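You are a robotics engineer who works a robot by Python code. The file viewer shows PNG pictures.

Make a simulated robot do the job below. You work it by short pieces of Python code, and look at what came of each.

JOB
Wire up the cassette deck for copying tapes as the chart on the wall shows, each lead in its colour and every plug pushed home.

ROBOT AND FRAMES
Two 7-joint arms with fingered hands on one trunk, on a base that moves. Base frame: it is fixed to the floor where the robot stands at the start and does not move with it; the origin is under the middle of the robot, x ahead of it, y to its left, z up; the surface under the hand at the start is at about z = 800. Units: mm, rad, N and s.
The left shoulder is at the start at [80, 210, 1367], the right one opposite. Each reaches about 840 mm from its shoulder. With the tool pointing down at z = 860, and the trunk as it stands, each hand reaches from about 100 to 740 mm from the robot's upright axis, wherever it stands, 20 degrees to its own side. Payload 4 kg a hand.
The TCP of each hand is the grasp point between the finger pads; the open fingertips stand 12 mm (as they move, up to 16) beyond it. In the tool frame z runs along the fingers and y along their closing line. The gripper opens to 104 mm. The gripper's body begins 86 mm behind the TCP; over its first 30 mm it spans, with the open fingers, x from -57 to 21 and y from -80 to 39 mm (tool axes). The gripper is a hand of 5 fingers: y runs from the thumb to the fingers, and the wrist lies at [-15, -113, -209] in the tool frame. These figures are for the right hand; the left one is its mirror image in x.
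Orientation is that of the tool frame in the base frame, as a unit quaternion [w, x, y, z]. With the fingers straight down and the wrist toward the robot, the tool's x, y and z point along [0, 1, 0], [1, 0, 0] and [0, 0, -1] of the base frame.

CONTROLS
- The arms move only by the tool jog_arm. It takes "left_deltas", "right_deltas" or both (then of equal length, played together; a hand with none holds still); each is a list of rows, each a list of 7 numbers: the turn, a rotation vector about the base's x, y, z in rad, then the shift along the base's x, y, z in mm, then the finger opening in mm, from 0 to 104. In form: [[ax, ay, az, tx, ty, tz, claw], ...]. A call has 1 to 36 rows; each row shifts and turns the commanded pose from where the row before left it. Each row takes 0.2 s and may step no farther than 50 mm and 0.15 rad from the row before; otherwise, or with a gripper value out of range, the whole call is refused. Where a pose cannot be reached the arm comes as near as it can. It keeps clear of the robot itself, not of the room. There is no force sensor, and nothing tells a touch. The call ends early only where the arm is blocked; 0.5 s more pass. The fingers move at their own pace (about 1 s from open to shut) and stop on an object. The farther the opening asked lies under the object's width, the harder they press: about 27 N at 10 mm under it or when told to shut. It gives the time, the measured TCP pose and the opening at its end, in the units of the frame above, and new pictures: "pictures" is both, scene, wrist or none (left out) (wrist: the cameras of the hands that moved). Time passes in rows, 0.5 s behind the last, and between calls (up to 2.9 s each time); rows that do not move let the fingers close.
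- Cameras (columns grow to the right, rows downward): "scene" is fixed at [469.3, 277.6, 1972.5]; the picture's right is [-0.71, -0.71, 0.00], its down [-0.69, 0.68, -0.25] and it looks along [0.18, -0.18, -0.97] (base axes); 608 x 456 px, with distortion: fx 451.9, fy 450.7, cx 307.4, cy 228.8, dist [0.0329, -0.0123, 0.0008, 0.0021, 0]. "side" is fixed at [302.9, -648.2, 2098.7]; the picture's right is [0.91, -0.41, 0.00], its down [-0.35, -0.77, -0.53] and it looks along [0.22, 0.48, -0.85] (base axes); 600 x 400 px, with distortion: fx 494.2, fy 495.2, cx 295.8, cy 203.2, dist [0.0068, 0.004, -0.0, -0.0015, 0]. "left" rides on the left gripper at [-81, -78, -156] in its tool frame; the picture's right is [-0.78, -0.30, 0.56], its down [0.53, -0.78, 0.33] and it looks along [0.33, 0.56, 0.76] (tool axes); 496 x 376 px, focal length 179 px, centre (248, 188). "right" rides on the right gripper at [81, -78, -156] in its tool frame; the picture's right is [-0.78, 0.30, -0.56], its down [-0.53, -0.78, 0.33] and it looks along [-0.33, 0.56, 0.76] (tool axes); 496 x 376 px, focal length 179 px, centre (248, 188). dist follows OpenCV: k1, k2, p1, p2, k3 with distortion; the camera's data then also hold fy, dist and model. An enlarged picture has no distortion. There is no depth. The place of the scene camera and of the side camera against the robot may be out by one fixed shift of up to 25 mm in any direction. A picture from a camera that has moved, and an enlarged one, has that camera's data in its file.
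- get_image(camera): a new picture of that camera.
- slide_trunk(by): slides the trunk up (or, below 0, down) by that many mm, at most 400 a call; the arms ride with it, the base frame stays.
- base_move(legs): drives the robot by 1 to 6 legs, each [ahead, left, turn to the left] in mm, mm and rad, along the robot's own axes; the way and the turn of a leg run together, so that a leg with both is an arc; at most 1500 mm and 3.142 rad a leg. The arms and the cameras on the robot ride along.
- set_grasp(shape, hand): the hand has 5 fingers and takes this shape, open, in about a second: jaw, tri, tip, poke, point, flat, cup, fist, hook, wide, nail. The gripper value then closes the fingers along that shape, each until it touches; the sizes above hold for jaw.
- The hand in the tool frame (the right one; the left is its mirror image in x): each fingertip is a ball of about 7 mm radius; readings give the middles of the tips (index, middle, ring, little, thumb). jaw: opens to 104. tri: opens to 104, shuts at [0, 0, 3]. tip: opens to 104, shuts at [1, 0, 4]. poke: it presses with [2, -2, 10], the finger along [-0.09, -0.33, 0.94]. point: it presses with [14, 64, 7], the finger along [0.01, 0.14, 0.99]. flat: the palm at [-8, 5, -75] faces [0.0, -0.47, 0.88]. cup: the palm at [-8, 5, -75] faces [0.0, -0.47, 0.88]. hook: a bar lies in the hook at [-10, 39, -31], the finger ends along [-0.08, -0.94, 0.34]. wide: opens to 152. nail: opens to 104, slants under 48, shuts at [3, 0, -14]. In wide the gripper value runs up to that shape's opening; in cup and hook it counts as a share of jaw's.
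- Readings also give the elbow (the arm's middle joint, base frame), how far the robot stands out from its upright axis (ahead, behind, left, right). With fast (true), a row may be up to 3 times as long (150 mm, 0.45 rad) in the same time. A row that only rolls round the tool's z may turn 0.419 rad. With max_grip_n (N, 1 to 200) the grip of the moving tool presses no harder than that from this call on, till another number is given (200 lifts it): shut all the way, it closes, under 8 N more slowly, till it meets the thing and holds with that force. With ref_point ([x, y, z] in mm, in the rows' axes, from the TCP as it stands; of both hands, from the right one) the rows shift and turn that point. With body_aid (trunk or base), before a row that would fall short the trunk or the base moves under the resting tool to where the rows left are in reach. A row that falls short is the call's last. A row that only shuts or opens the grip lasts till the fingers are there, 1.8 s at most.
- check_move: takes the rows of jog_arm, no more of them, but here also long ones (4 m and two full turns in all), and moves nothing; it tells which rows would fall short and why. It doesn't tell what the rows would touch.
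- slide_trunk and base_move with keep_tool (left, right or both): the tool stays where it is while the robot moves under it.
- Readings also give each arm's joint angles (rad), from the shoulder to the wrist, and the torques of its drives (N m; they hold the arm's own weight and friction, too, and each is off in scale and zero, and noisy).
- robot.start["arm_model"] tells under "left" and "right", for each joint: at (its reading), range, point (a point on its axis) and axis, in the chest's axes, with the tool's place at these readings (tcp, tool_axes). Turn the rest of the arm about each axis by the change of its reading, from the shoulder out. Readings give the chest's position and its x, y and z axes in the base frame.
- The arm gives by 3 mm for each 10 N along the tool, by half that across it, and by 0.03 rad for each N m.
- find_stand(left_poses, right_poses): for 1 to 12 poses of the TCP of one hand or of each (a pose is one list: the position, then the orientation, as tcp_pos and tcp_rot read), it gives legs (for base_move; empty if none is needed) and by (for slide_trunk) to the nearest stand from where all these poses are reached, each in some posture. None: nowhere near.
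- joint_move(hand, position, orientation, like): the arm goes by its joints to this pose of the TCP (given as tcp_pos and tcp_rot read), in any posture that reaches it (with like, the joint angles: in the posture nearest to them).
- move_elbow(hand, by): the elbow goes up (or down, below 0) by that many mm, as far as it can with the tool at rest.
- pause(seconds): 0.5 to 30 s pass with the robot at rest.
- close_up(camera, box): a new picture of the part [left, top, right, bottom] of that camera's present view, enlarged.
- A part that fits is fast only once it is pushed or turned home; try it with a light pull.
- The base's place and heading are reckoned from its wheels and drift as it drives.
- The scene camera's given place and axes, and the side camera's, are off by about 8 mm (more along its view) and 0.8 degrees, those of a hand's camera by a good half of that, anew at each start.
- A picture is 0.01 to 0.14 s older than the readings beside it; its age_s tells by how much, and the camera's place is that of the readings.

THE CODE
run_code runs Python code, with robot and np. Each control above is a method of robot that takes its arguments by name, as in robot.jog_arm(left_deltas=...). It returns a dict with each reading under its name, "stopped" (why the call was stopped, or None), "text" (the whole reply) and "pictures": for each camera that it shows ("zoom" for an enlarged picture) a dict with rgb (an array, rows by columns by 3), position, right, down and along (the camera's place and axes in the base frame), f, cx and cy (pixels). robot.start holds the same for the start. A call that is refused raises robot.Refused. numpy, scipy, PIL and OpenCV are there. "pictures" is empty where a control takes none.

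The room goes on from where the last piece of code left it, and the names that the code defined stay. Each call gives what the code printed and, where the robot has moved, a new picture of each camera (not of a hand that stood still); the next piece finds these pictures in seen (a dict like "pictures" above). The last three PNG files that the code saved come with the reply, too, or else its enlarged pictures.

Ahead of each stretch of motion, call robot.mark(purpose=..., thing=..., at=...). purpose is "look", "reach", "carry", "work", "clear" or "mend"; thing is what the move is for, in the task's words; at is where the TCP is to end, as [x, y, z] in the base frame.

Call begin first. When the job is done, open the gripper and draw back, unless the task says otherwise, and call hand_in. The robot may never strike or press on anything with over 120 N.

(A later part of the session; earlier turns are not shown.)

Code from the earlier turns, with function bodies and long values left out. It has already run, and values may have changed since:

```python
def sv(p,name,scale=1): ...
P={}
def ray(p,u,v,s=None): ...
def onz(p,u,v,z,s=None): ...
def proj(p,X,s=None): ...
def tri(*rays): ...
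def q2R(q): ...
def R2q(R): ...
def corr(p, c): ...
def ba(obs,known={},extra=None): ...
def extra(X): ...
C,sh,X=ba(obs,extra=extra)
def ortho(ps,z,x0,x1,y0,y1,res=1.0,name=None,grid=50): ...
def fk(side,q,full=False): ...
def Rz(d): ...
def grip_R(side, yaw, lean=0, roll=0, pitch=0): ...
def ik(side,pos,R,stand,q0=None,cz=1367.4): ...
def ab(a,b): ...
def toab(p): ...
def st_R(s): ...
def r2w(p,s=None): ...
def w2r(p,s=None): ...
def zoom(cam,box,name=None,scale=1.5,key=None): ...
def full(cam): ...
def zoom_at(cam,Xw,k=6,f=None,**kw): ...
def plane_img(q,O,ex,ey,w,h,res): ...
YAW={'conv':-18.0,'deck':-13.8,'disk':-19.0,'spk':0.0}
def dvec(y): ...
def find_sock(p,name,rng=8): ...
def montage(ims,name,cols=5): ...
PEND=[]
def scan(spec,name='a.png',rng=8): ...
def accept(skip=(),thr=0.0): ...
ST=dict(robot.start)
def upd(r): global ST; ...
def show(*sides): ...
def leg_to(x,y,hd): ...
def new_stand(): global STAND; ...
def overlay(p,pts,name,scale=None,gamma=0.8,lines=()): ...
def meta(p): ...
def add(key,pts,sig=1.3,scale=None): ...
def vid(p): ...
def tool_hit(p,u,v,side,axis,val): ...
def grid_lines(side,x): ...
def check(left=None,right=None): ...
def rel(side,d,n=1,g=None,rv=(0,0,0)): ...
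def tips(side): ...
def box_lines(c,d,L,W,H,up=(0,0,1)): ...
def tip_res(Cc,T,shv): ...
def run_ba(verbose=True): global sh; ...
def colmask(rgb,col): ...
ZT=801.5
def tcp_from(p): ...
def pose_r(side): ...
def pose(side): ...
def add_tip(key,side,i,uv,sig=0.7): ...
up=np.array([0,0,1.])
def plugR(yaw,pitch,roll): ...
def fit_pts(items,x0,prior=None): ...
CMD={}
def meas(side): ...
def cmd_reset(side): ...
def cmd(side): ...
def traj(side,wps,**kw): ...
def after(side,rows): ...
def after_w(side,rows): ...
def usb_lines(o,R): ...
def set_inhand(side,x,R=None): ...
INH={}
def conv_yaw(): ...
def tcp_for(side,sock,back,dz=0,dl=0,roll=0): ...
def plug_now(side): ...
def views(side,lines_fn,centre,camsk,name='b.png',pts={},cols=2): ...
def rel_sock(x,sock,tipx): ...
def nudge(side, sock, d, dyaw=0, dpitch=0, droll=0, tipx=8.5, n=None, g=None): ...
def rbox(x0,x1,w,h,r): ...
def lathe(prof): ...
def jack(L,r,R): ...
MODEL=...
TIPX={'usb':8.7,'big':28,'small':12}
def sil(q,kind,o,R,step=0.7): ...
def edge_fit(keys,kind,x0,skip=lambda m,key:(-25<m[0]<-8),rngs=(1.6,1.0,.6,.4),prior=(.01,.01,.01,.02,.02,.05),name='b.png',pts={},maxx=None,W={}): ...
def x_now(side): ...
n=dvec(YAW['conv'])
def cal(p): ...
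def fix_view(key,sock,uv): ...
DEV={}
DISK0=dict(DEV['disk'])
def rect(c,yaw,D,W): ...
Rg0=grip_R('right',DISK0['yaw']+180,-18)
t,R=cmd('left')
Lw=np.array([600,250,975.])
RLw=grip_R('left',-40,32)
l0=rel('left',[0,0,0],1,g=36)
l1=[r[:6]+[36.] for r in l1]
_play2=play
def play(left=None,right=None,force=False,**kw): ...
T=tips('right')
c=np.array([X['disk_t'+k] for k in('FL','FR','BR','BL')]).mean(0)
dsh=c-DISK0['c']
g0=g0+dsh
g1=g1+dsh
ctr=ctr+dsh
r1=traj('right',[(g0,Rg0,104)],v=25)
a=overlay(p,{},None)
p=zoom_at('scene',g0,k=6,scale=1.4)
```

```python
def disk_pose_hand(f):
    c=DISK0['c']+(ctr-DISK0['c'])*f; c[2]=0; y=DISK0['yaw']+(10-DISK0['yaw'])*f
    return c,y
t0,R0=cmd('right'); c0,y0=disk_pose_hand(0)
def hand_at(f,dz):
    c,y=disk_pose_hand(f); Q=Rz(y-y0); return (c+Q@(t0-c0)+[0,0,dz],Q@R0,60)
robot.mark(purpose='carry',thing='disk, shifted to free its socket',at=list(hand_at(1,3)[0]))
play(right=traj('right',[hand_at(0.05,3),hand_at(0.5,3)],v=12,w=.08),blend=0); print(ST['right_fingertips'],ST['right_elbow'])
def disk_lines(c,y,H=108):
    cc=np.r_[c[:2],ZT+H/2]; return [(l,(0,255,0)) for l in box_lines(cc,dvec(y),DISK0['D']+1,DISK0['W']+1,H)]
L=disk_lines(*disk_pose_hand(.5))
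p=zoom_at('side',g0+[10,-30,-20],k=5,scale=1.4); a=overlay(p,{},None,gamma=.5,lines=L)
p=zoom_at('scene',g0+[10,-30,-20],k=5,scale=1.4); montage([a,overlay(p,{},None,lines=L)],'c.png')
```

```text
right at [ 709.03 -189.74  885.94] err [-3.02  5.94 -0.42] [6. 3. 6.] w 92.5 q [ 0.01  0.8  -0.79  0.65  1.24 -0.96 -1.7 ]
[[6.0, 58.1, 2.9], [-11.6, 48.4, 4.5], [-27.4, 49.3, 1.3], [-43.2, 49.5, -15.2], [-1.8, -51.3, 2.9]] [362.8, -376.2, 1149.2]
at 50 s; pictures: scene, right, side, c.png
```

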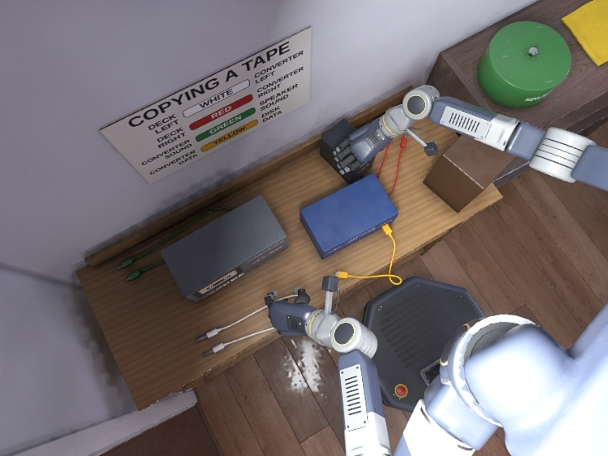

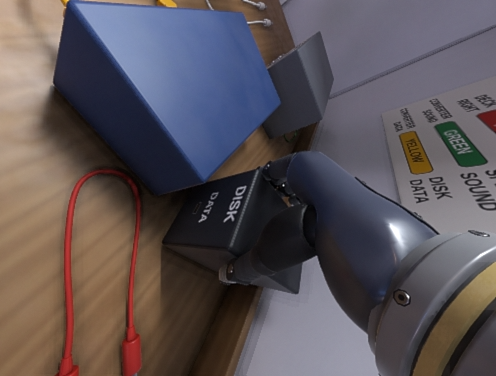

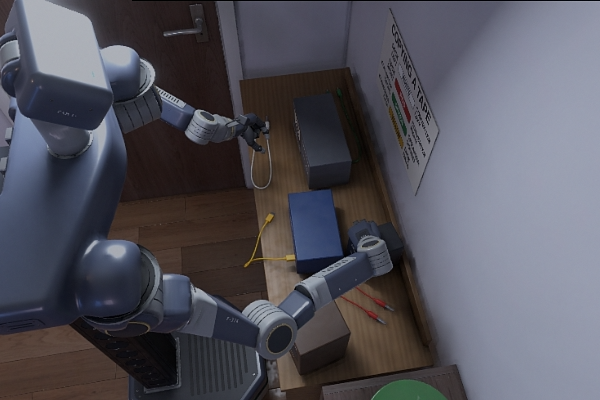

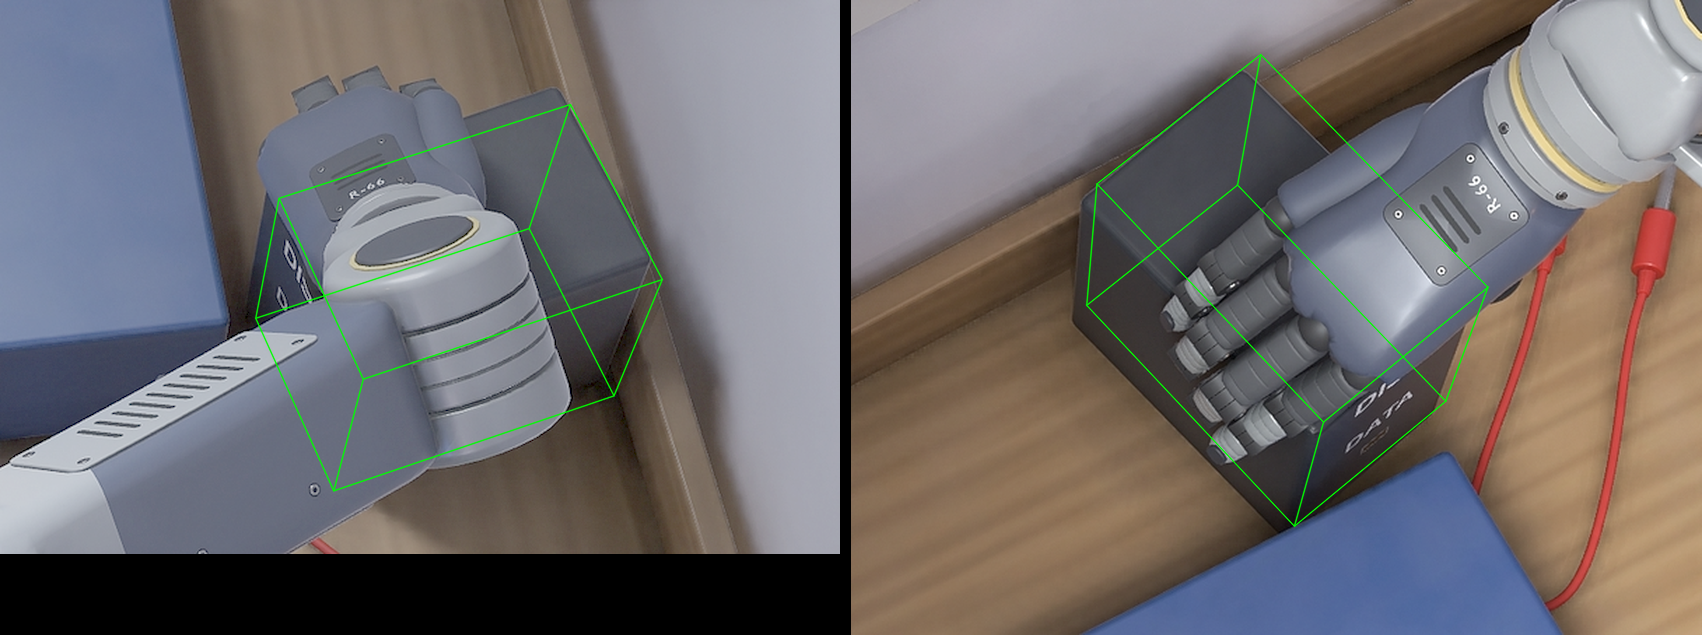

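```python
p1,R1,_=hand_at(1,3); p1=p1+np.array([0.5,-7,0]); R1=Rz(-1)@R1
play(right=traj('right',[(p1,R1,60)],v=12,w=.08),blend=0); print(ST['right_fingertips'],ST['right_elbow'])
L=disk_lines(*disk_pose_hand(1))
p=zoom_at('side',g1+[-20,-30,0],k=4,scale=1.4); a=overlay(p,{},None,gamma=.5,lines=L)
p=zoom_at('scene',g1+[-20,-30,0],k=4,scale=1.4); montage([a,overlay(p,{},None,lines=L)],'c.png')
```

```text
right at [ 698.49 -231.58  888.7 ] err [-3.46  9.27  2.35] [17.  5. 11.] w 91.7 q [ 0.05  0.89 -0.78  0.48  1.38 -1.17 -2.07]
[[6.5, 58.9, 2.8], [-11.6, 48.4, 4.5], [-27.2, 48.3, 0.3], [-43.2, 49.5, -15.2], [-2.2, -49.5, 4.1]] [376.7, -387.0, 1168.3]
at 51 s; pictures: scene, right, side, c.png
```

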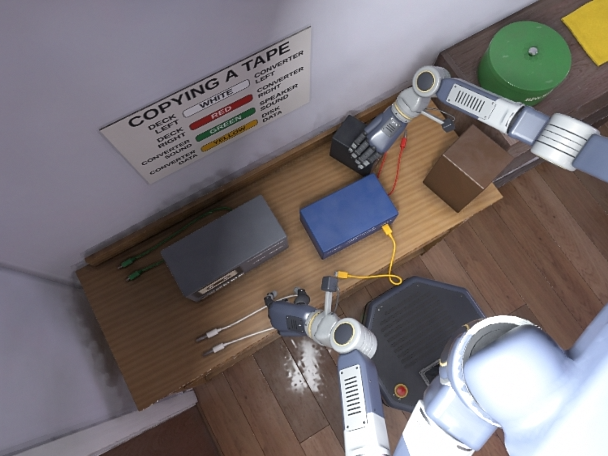

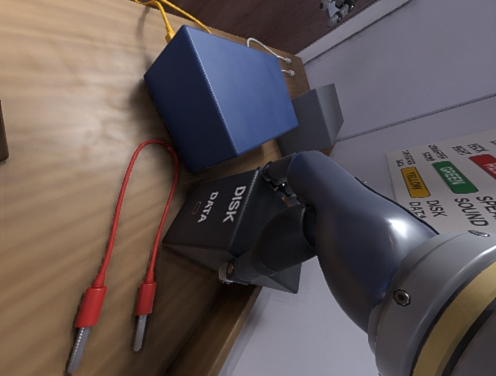

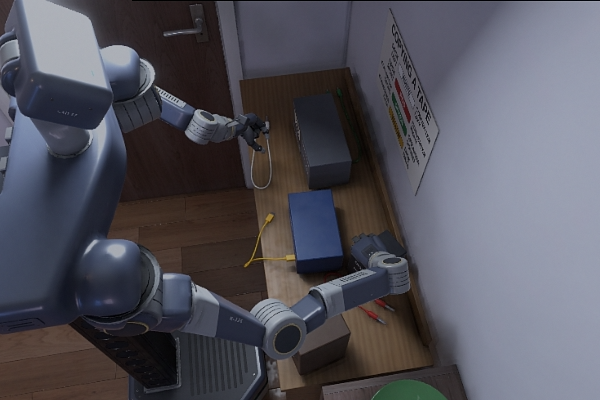

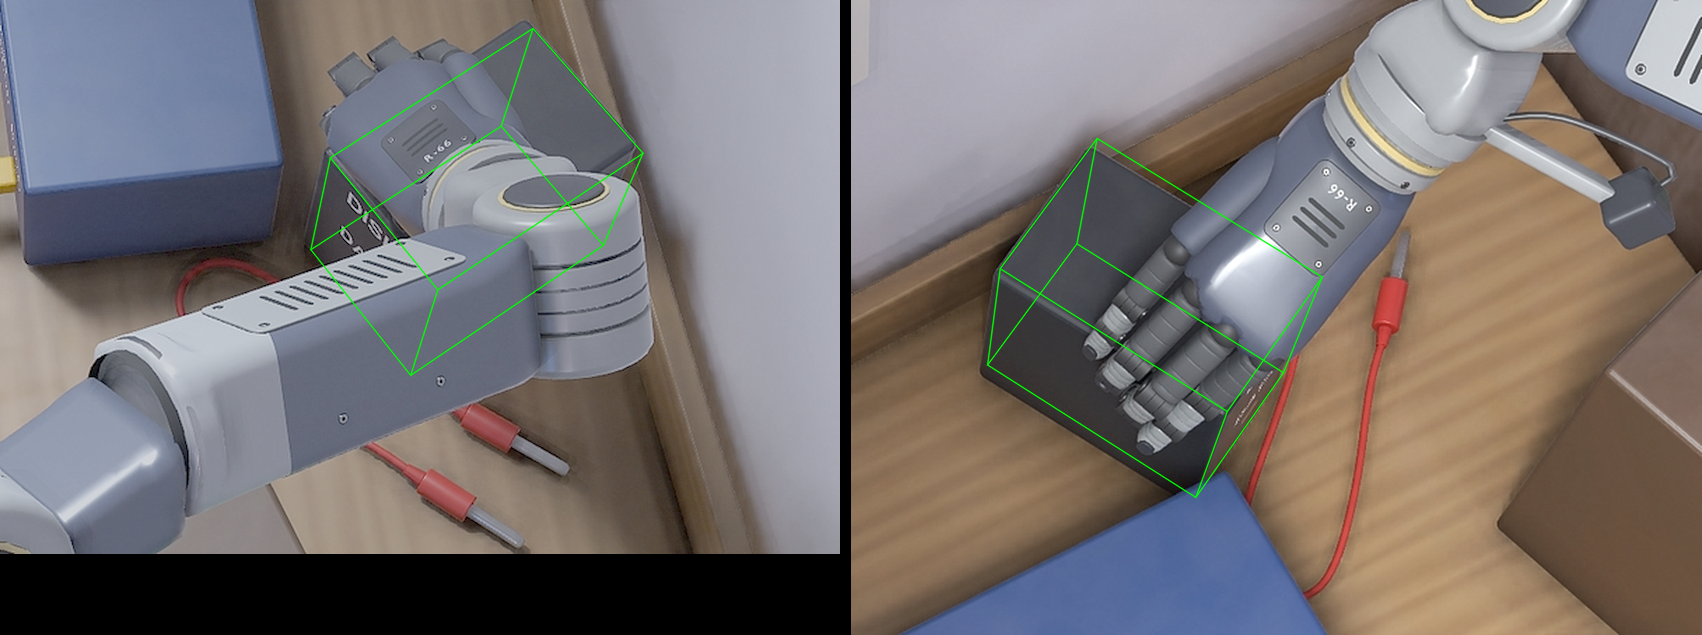

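```python
m=r2w(meas('right')[0]); t,R=cmd('right'); d=m-t; d[2]=0
robot.mark(purpose='clear',thing='disk',at=list(m+[-30,30,100]))
play(right=rel('right',0.75*d,1)+rel('right',[0,0,0],1,g=104),blend=0)
t,R=cmd('right')
play(right=traj('right',[(t+[-6,0,45],R,104),(t+[-45,35,105],grip_R('right',170,-10),104)],v=35))
r=upd(robot.set_grasp(shape='tip',hand='right')); print(r['right_fingertips'])
cB=np.array([521,20,806.])
p=zoom_at('scene',cB,k=12,scale=1.5,key='v_scene'); ortho([cal(p)],811,480,570,-25,65,0.15,'a.png',grid=10)
p=zoom_at('side',cB,k=12,scale=1.5,key='v_side'); ortho([cal(p)],811,480,570,-25,65,0.15,'b.png',grid=10)
```

```text
right at [ 697.91 -229.76  886.68] err [-1.44  4.14  0.32] [ 4. -3. -2.] w 98.2 q [ 0.05  0.87 -0.79  0.53  1.36 -1.15 -2.03]
right at [ 652.19 -197.15  991.41] err [-2.16  1.75  0.05] [-2.  1. -1.] w 96.4 q [ 0.24  0.76 -0.9   1.21  1.07 -1.27 -1.15]
[[0.5, 54.8, 3.8], [-9.0, -3.2, -42.2], [-25.5, -7.3, -52.8], [-36.4, -9.5, -57.1], [-0.7, -60.4, 1.4]]
at 59 s; pictures: scene, right, side, a.png, b.png
```

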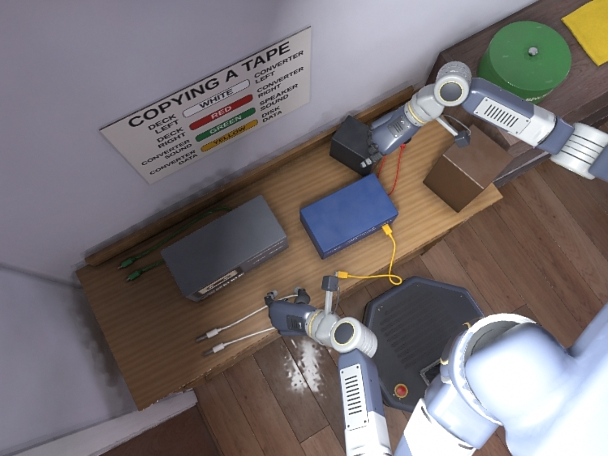

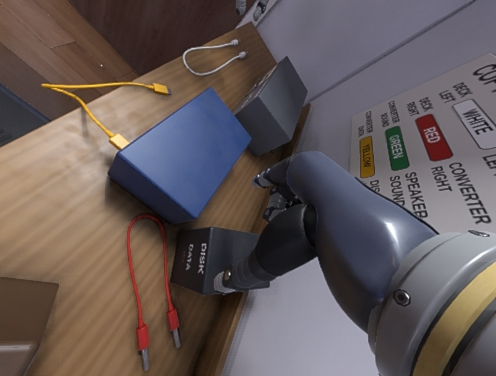

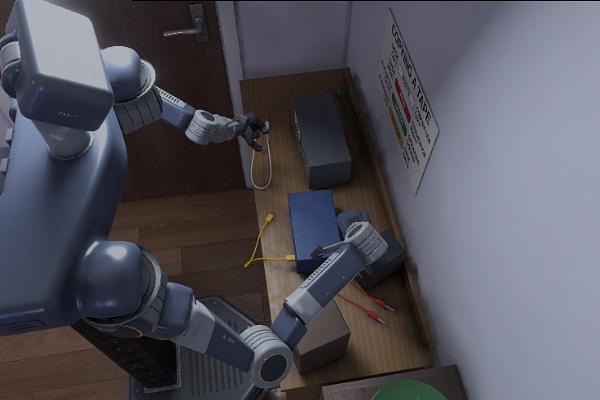

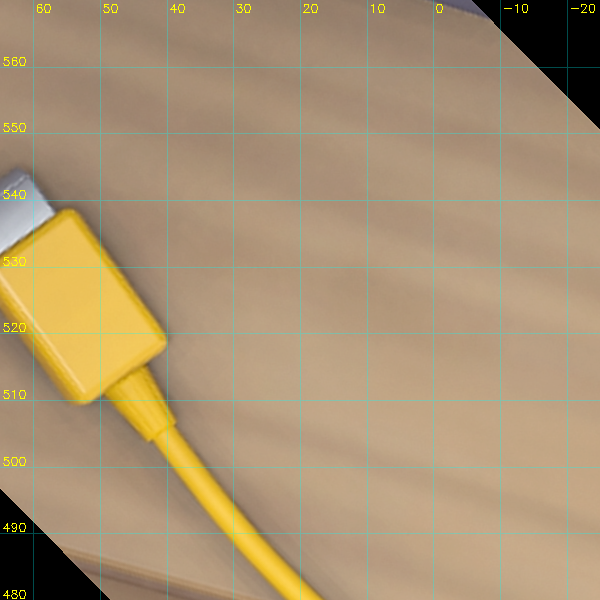

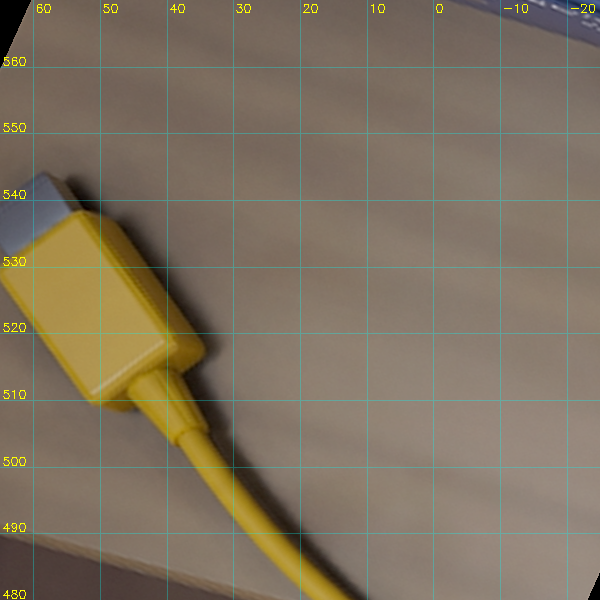

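```python
cB=np.array([526,54,806.])
for cam,k in(('scene',12),('side',12),('left',6),('right',6)): zoom_at(cam,cB,k=k,scale=1.5,key='v_'+cam)
xB=edge_fit(['v_scene','v_side'],'usb',[534.8,60.3,806.3,35,0,0],skip=lambda m,k:False,prior=(.01,.01,.05,.02,.2,.2),name='a.png')
for d in DEV:
    c=np.array([X[d+'_t'+k] for k in('FL','FR','BR','BL')]).mean(0); DEV[d]['c']=c; DEV[d]['H']=c[2]+.3-ZT
    MODEL[d]=[rbox(-DEV[d]['D']/2-.5,DEV[d]['D']/2+.5,DEV[d]['W']/2+.5,DEV[d]['H']/2,3)]; TIPX[d]=30
    DEV[d]['loc']={k:Rz(-DEV[d]['yaw'])@(X[k]-np.r_[c[:2],0]) for k in X if k.startswith(d+'_')}
def fit_dev(d,keys,c,yaw,rngs=(6,3,1.5,1),name='b.png'):
    x0=np.r_[c[:2],ZT+DEV[d]['H']/2,yaw,0,0]
    x=edge_fit(keys,d,x0,skip=lambda m,k:False,rngs=rngs,prior=(.001,.001,30,.001,30,30),name=None)
    if name: montage([overlay(P[k],{},None,gamma=.6,lines=[(l,(0,255,0)) for l in box_lines(x[:3],dvec(x[3]),DEV[d]['D'],DEV[d]['W'],DEV[d]['H'])]) for k in keys],name,2)
    return x
REF={'disk':fit_dev('disk',['sc3','sd1'],DEV['disk']['c'],DEV['disk']['yaw'],rngs=(2,1,1),name=None)}; print(DEV['disk']['c'],DEV['disk']['yaw'])
zoom_at('scene',[730,-225,860],k=5,scale=1.3,key='d_scene'); zoom_at('side',[730,-225,860],k=5,scale=1.3,key='d_side')
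xd=fit_dev('disk',['d_scene','d_side'],[731,-225],10)
def set_dev(d,x):
    DEV[d]['c']=np.r_[x[:2],DEV[d]['c'][2]]; DEV[d]['yaw']=YAW[d]=x[3]
    for k,l in DEV[d]['loc'].items(): X[k]=np.r_[x[:2],0]+Rz(x[3])@l
set_dev('disk',xd); print(X['disk_D'],[toab(X['disk_tB'+k]) for k in 'LR'])
scan({'right':['disk_D']},'c.png'); PEND.clear()
```

```text
v_scene 163 med|e| 0.10;  v_side 150 med|e| 0.09;
fit [534.94  60.83 804.98  35.7    0.42   0.06]
  sc3 688 med|e| 0.19;  sd1 490 med|e| 0.21;
fit [ 754.89 -167.57  858.56  -18.89   -1.22    1.47]
[ 755.55 -168.76  909.41] -19.103199195563494
  d_scene 527 med|e| 0.10;  d_side 239 med|e| 0.37;
fit [ 734.2  -222.23  855.6    10.26   -0.54    2.58]
[ 670.1  -233.89  840.91] [array([806.06,  32.4 ]), array([840.66, -42.18])]
0 right disk_D 0.80 [ 0.3 -4.2]
at 70 s; pictures: a.png, b.png, c.png
```

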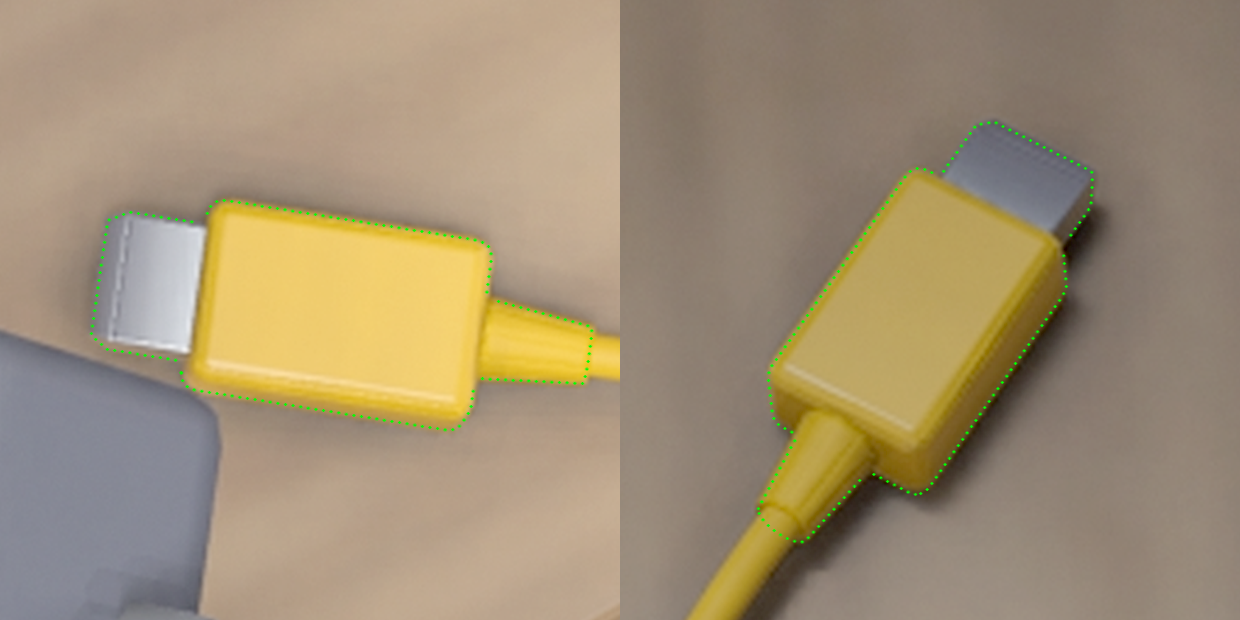

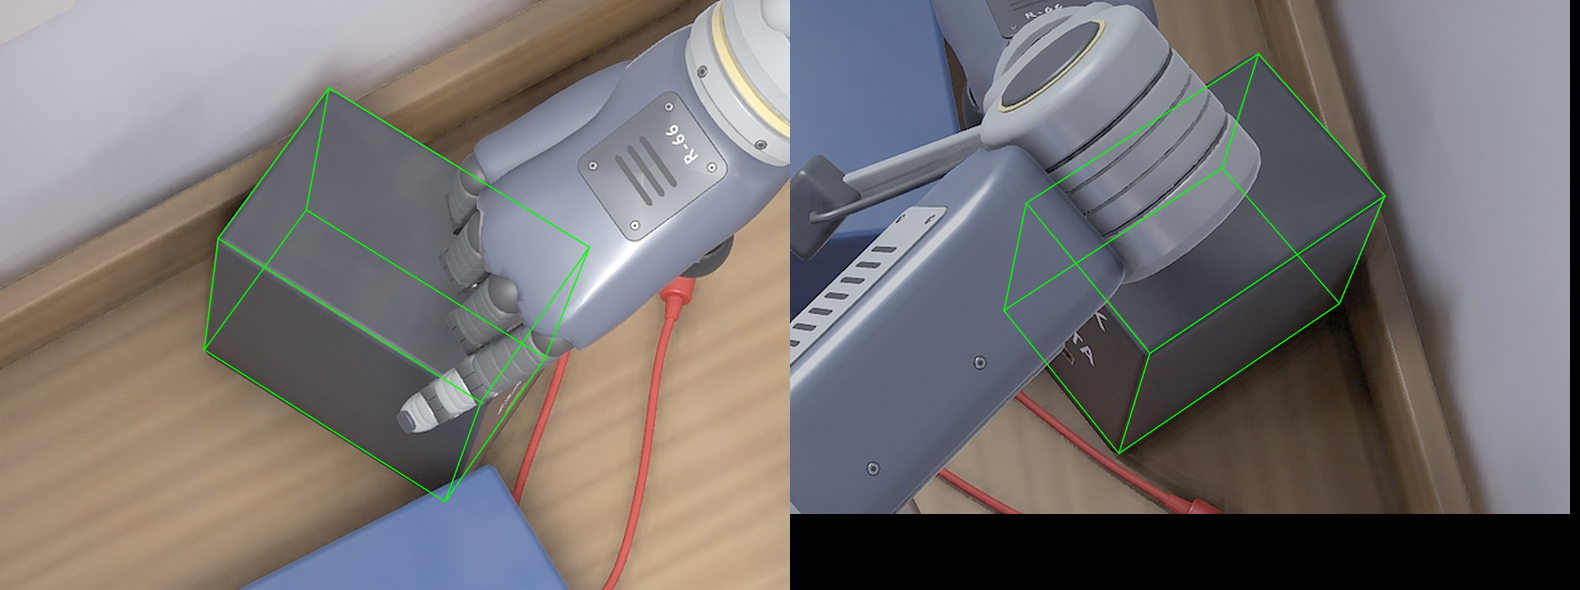

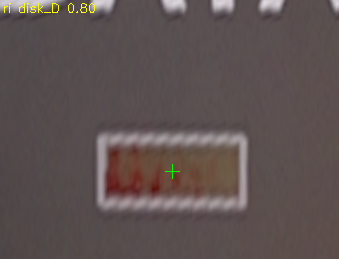

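```python
def pinch_target(side,x,back=16,lean=32):
    d=dvec(x[3]); R=grip_R(side,x[3],lean); l=np.radians(lean)
    g=np.array([x[0],x[1],0])-(back+4*np.sin(l))*d+0.6*R[:,1]; g[2]=0
    return g,R
gB,RB=pinch_target('right',xB)
robot.mark(purpose='reach',thing='yellow lead, second plug',at=[gB[0],gB[1],812])
rows=traj('right',[([560,-60,965],grip_R('right',100,15),60),(gB+[-5,-5,890],grip_R('right',45,30),36),(gB+[0,0,850],RB,34)],v=38,w=.135)
play(right=rows); print(ST['right_elbow'],ST['right_fingertips'])
T=tips('right')
for cam,k in(('scene',10),('side',10),('right',5),('left',4)): zoom_at(cam,cB+[0,0,15],k=k,scale=1.5,key='v_'+cam)
montage([overlay(P['v_'+c],{'i':T[0],'t':T[4]},None,gamma=.6,lines=usb_lines(xB[:3],plugR(*xB[3:]))) for c in('right','left','scene','side')],'a.png',2)
```

```text
right at [518.13  49.26 849.27] err [-2.45 -0.5  -0.73] [-5.  2. -4.] w 33.2 q [-1.02  0.57 -0.78  0.76 -0.42 -1.4   2.69]
[284.1, -213.0, 1107.9] [[-0.1, 23.6, 4.7], [-9.1, -4.1, -47.7], [-24.4, -7.0, -56.0], [-36.3, -8.0, -61.9], [-0.3, -24.7, 2.9]]
at 76 s; pictures: scene, right, side, a.png
```

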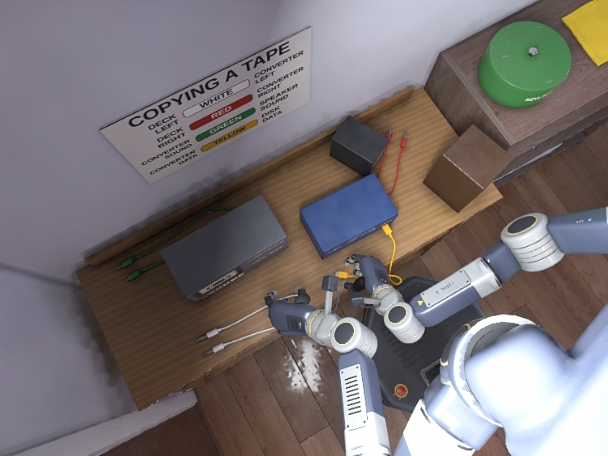

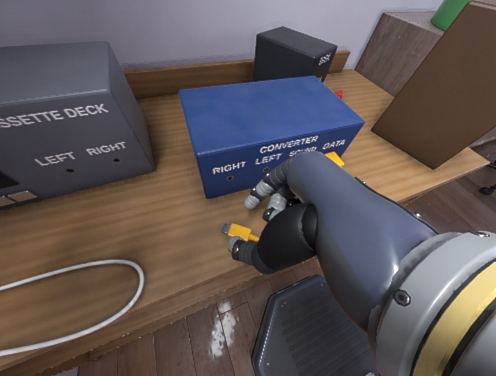

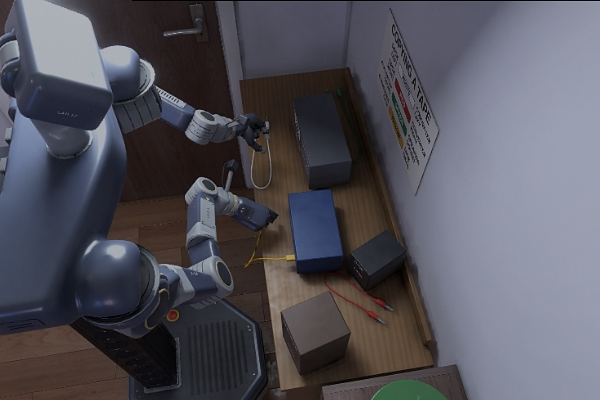

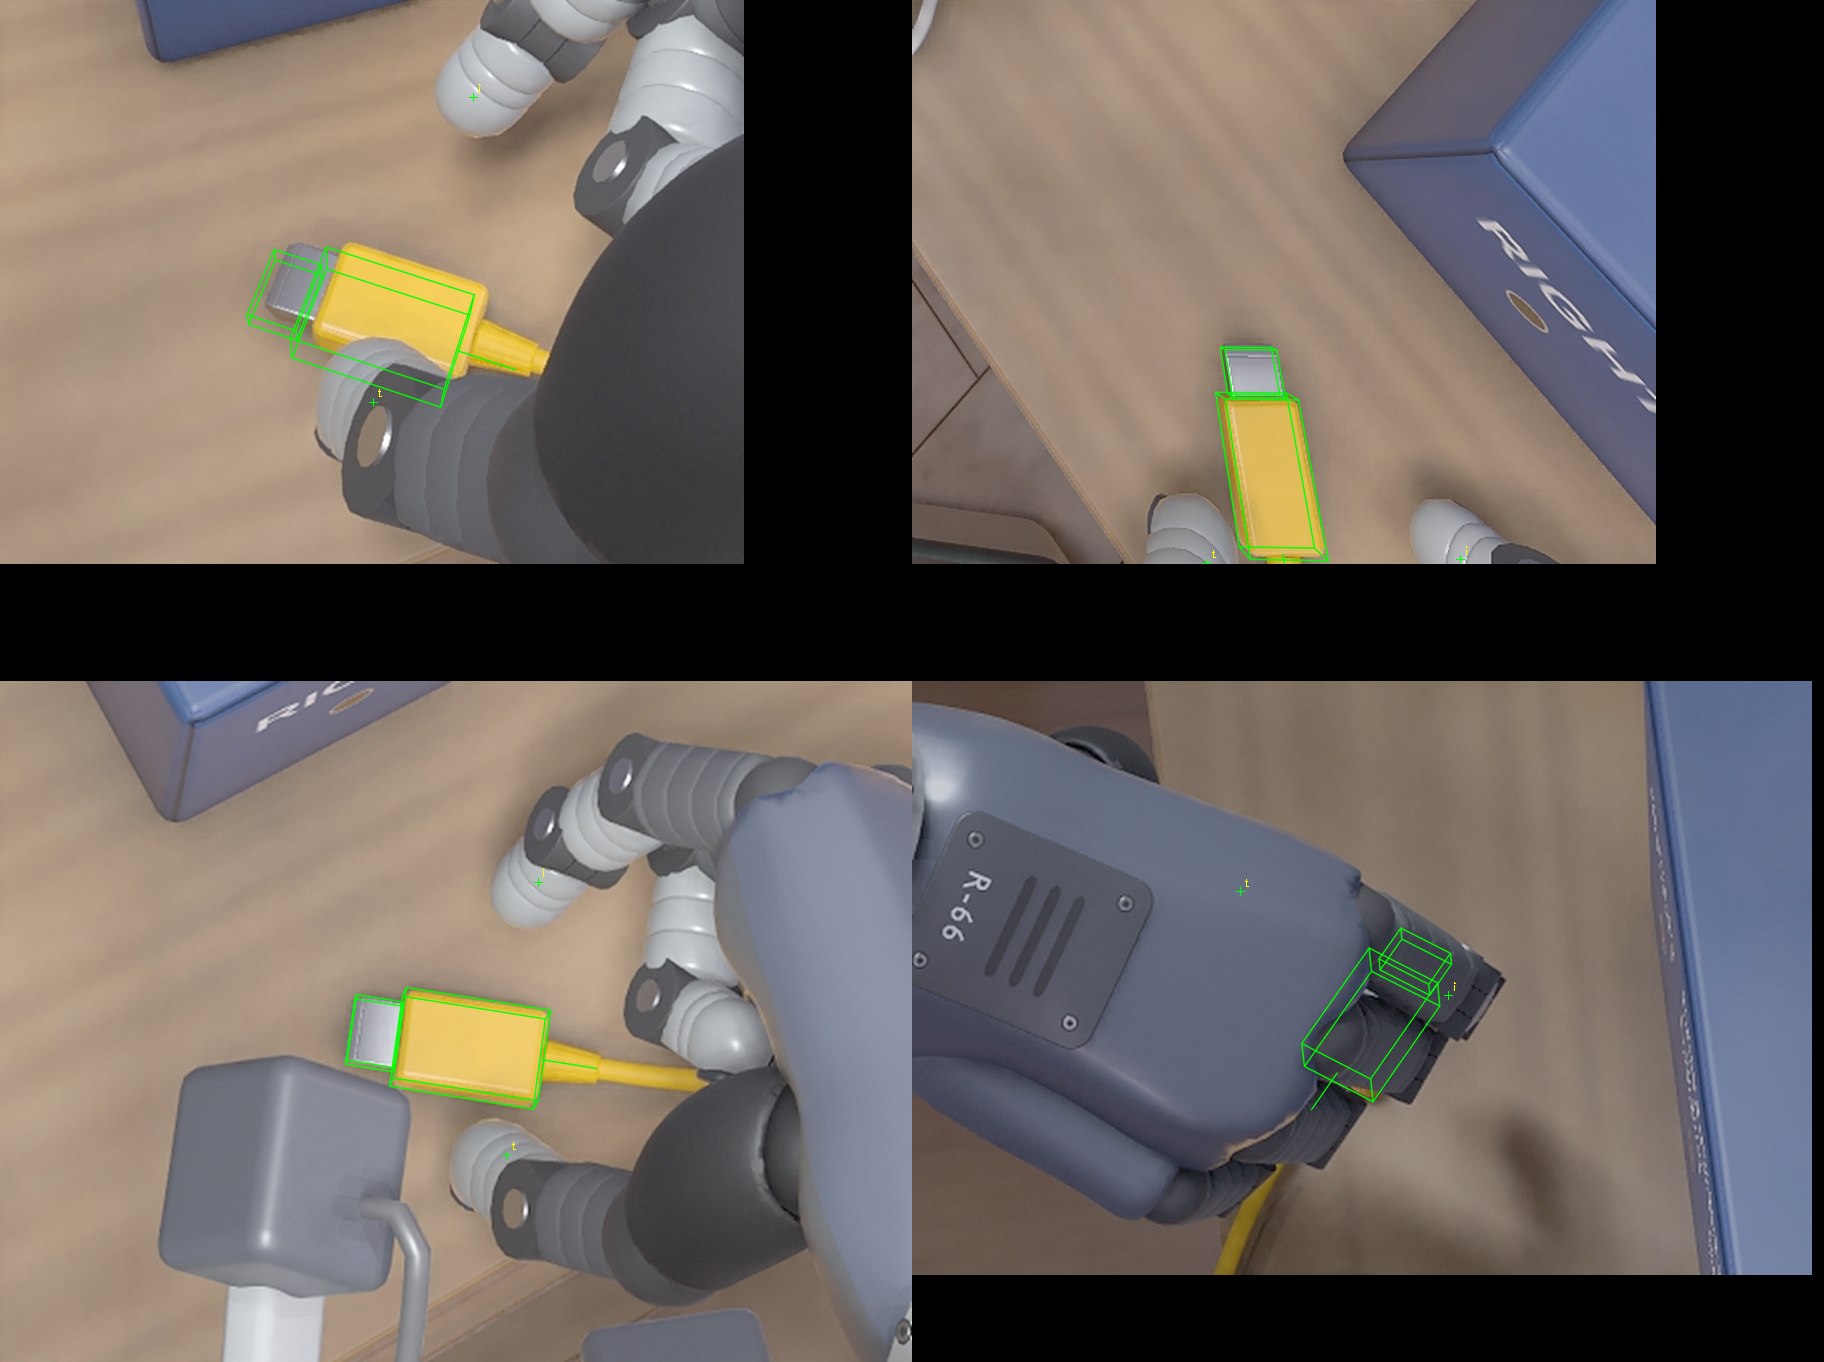

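```python
q=cal(P['v_scene']); mid=(onz(q,527,890-681,845.5)+onz(q,487,1157-681,847))/2; dB=dvec(xB[3]); want=xB[:3]-16*dB; e=want-mid; e[2]=0; print(mid,want,e)
t,R=cmd('right')
play(right=traj('right',[(t+e+[0,0,-20],RB,34),([t[0]+e[0],t[1]+e[1],811.3],RB,34)],v=14),blend=0); print(ST['right_fingertips'])
for cam,k in(('right',6),('left',5)): zoom_at(cam,cB,k=k,scale=1.6,key='v_'+cam)
montage([overlay(P['v_'+c],{},None,gamma=.7) for c in('right','left')],'a.png',2)
```

```text
[520.56  52.6  846.25] [521.95  51.49 804.98] [ 1.39 -1.11  0.  ]
right at [521.2   48.08 812.02] err [-0.04 -0.42  0.72] [-3.  0. -1.] w 33.1 q [-1.11  0.61 -0.77  0.54 -0.41 -1.26  2.79]
[[-0.1, 23.6, 4.7], [-9.1, -4.1, -47.7], [-24.4, -7.0, -56.0], [-36.3, -8.0, -61.9], [1.5, -25.6, 3.4]]
at 77 s; pictures: scene, right, side, a.png
```

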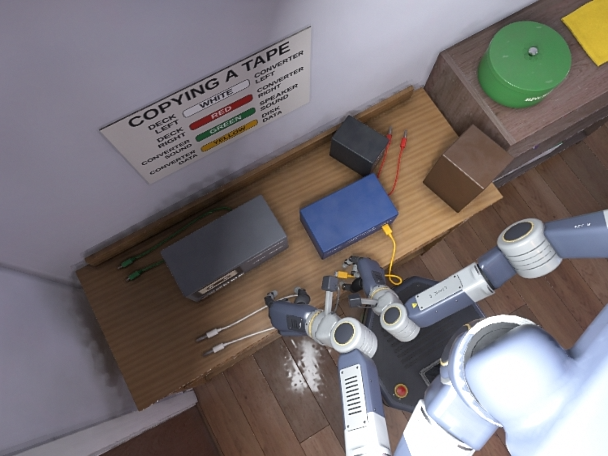

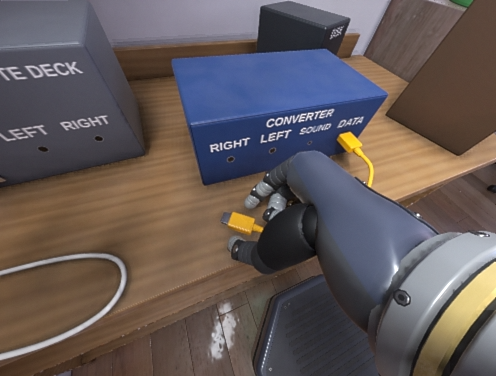

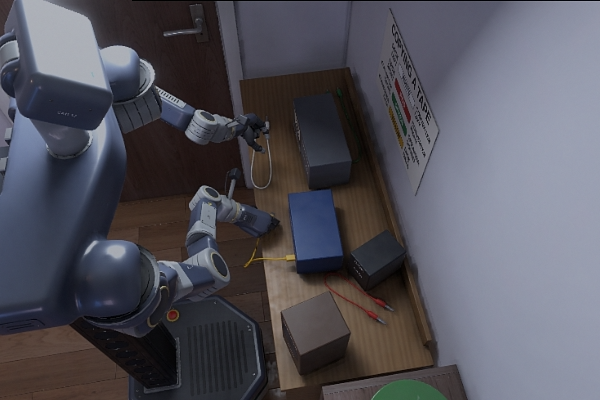

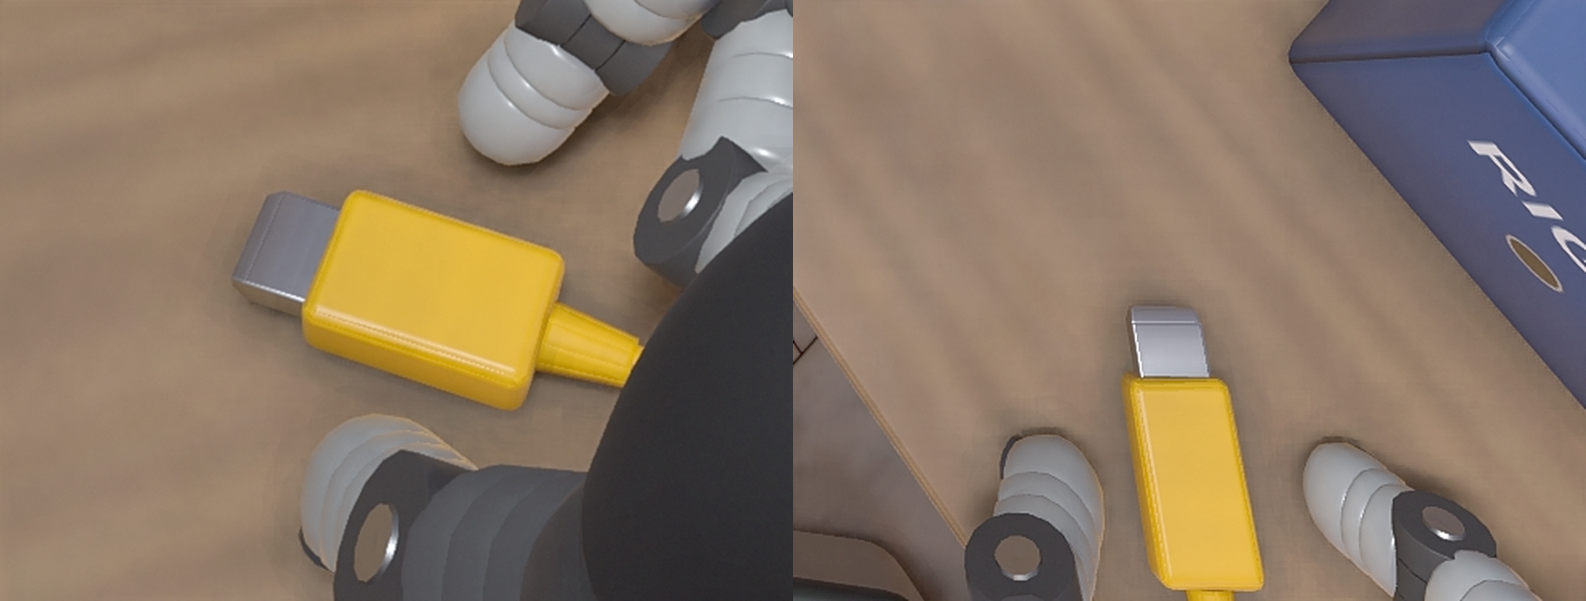

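```python
play(right=rel('right',-1.2*dB,1)+rel('right',[0,0,0],1,g=0),blend=0)
robot.mark(purpose='carry',thing='yellow lead to disk DATA',at=[635,-240,846])
play(right=rel('right',8*up,1)+rel('right',[-3,-8,22],2)); print(ST['right_fingertips'])
t,R=pose('right')
for cam,k in(('right',6),('left',5),('scene',12)): zoom_at(cam,t+8*dB,k=k,scale=1.6,key='v_'+cam)
x0=np.r_[t+17.5*dB-5.6*up,xB[3],0,0]
xb=edge_fit(['v_right','v_scene'],'usb',x0,rngs=(3,1.6,1,.6,.4)); set_inhand('right',xb); print(INH['right'],[plugR(*xb[3:]).T@(tips('right')[i]-xb[:3]) for i in(0,4)])
```

```text
right at [520.02  47.63 812.47] err [-0.25 -0.17  1.17] [-4.  0. -1.] w 18.1 q [-1.11  0.61 -0.77  0.54 -0.41 -1.27  2.79]
right at [517.45  40.43 839.69] err [ 0.18  0.62 -1.61] [-6.  2.  1.] w 8.7 q [-1.01  0.55 -0.78  0.76 -0.45 -1.37  2.69]
[[4.2, 0.4, 2.6], [-9.3, -3.6, -53.4], [-24.2, -7.6, -60.7], [-35.2, -6.7, -66.7], [1.1, -7.6, 1.2]]
  v_right 33 med|e| 0.09;  v_scene 19 med|e| 0.04;
fit [530.12  50.03 821.11  49.11  15.02  -9.31]
(array([ 3.91, -0.9 , 23.9 ]), array([[ 0.94, -0.24,  0.26],
       [-0.22, -0.97, -0.09],
       [ 0.27,  0.03, -0.96]])) [array([-5.84, -1.98, 20.43]), array([-7.35,  6.48, 21.73])]
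at 79 s; pictures: scene, right, side, b.png
```

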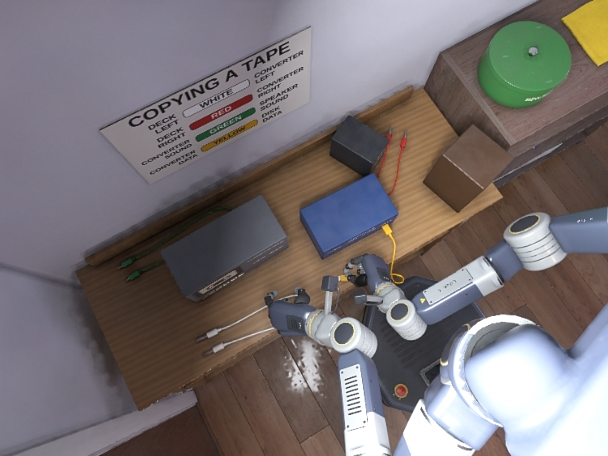

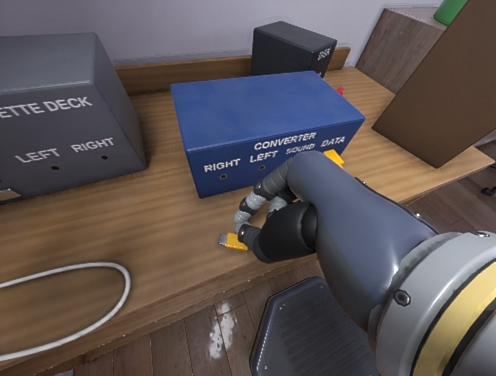

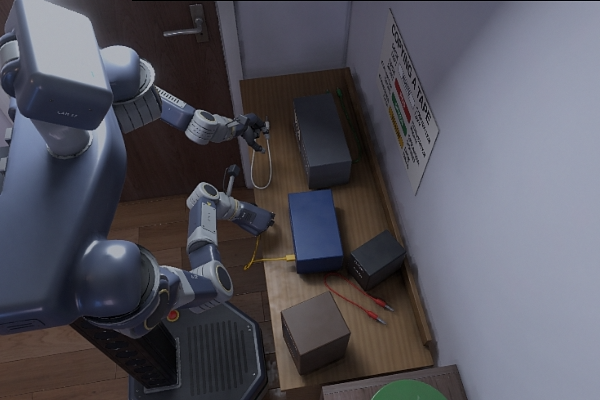

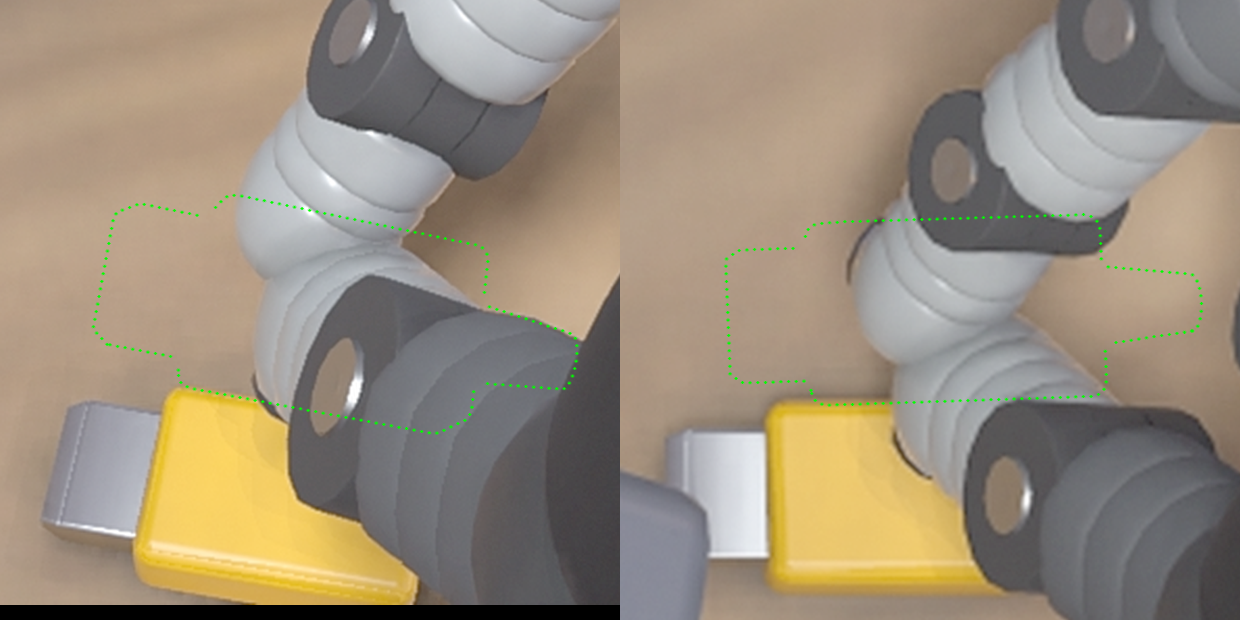

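```python
robot.mark(purpose='mend',thing='yellow lead, second plug',at=[515,48,812.5])
play(right=rel('right',[0,0,0],1,g=34),blend=0)
cB=np.array([522,52,806.])
for cam,k in(('right',6),('left',5),('scene',12)): zoom_at(cam,cB,k=k,scale=1.5,key='v_'+cam)
ortho([cal(P['v_scene'])],809.7,480,570,5,95,0.15,'a.png',grid=10)
montage([overlay(P['v_'+c],{},None,gamma=.7) for c in('right','left')],'c.png',2)
```

```text
right at [517.55  40.36 839.93] err [ 0.23  0.36 -0.89] [-3.  1. -1.] w 30.9 q [-1.    0.55 -0.78  0.76 -0.45 -1.37  2.69]
at 80 s; pictures: scene, right, side, a.png, c.png
```

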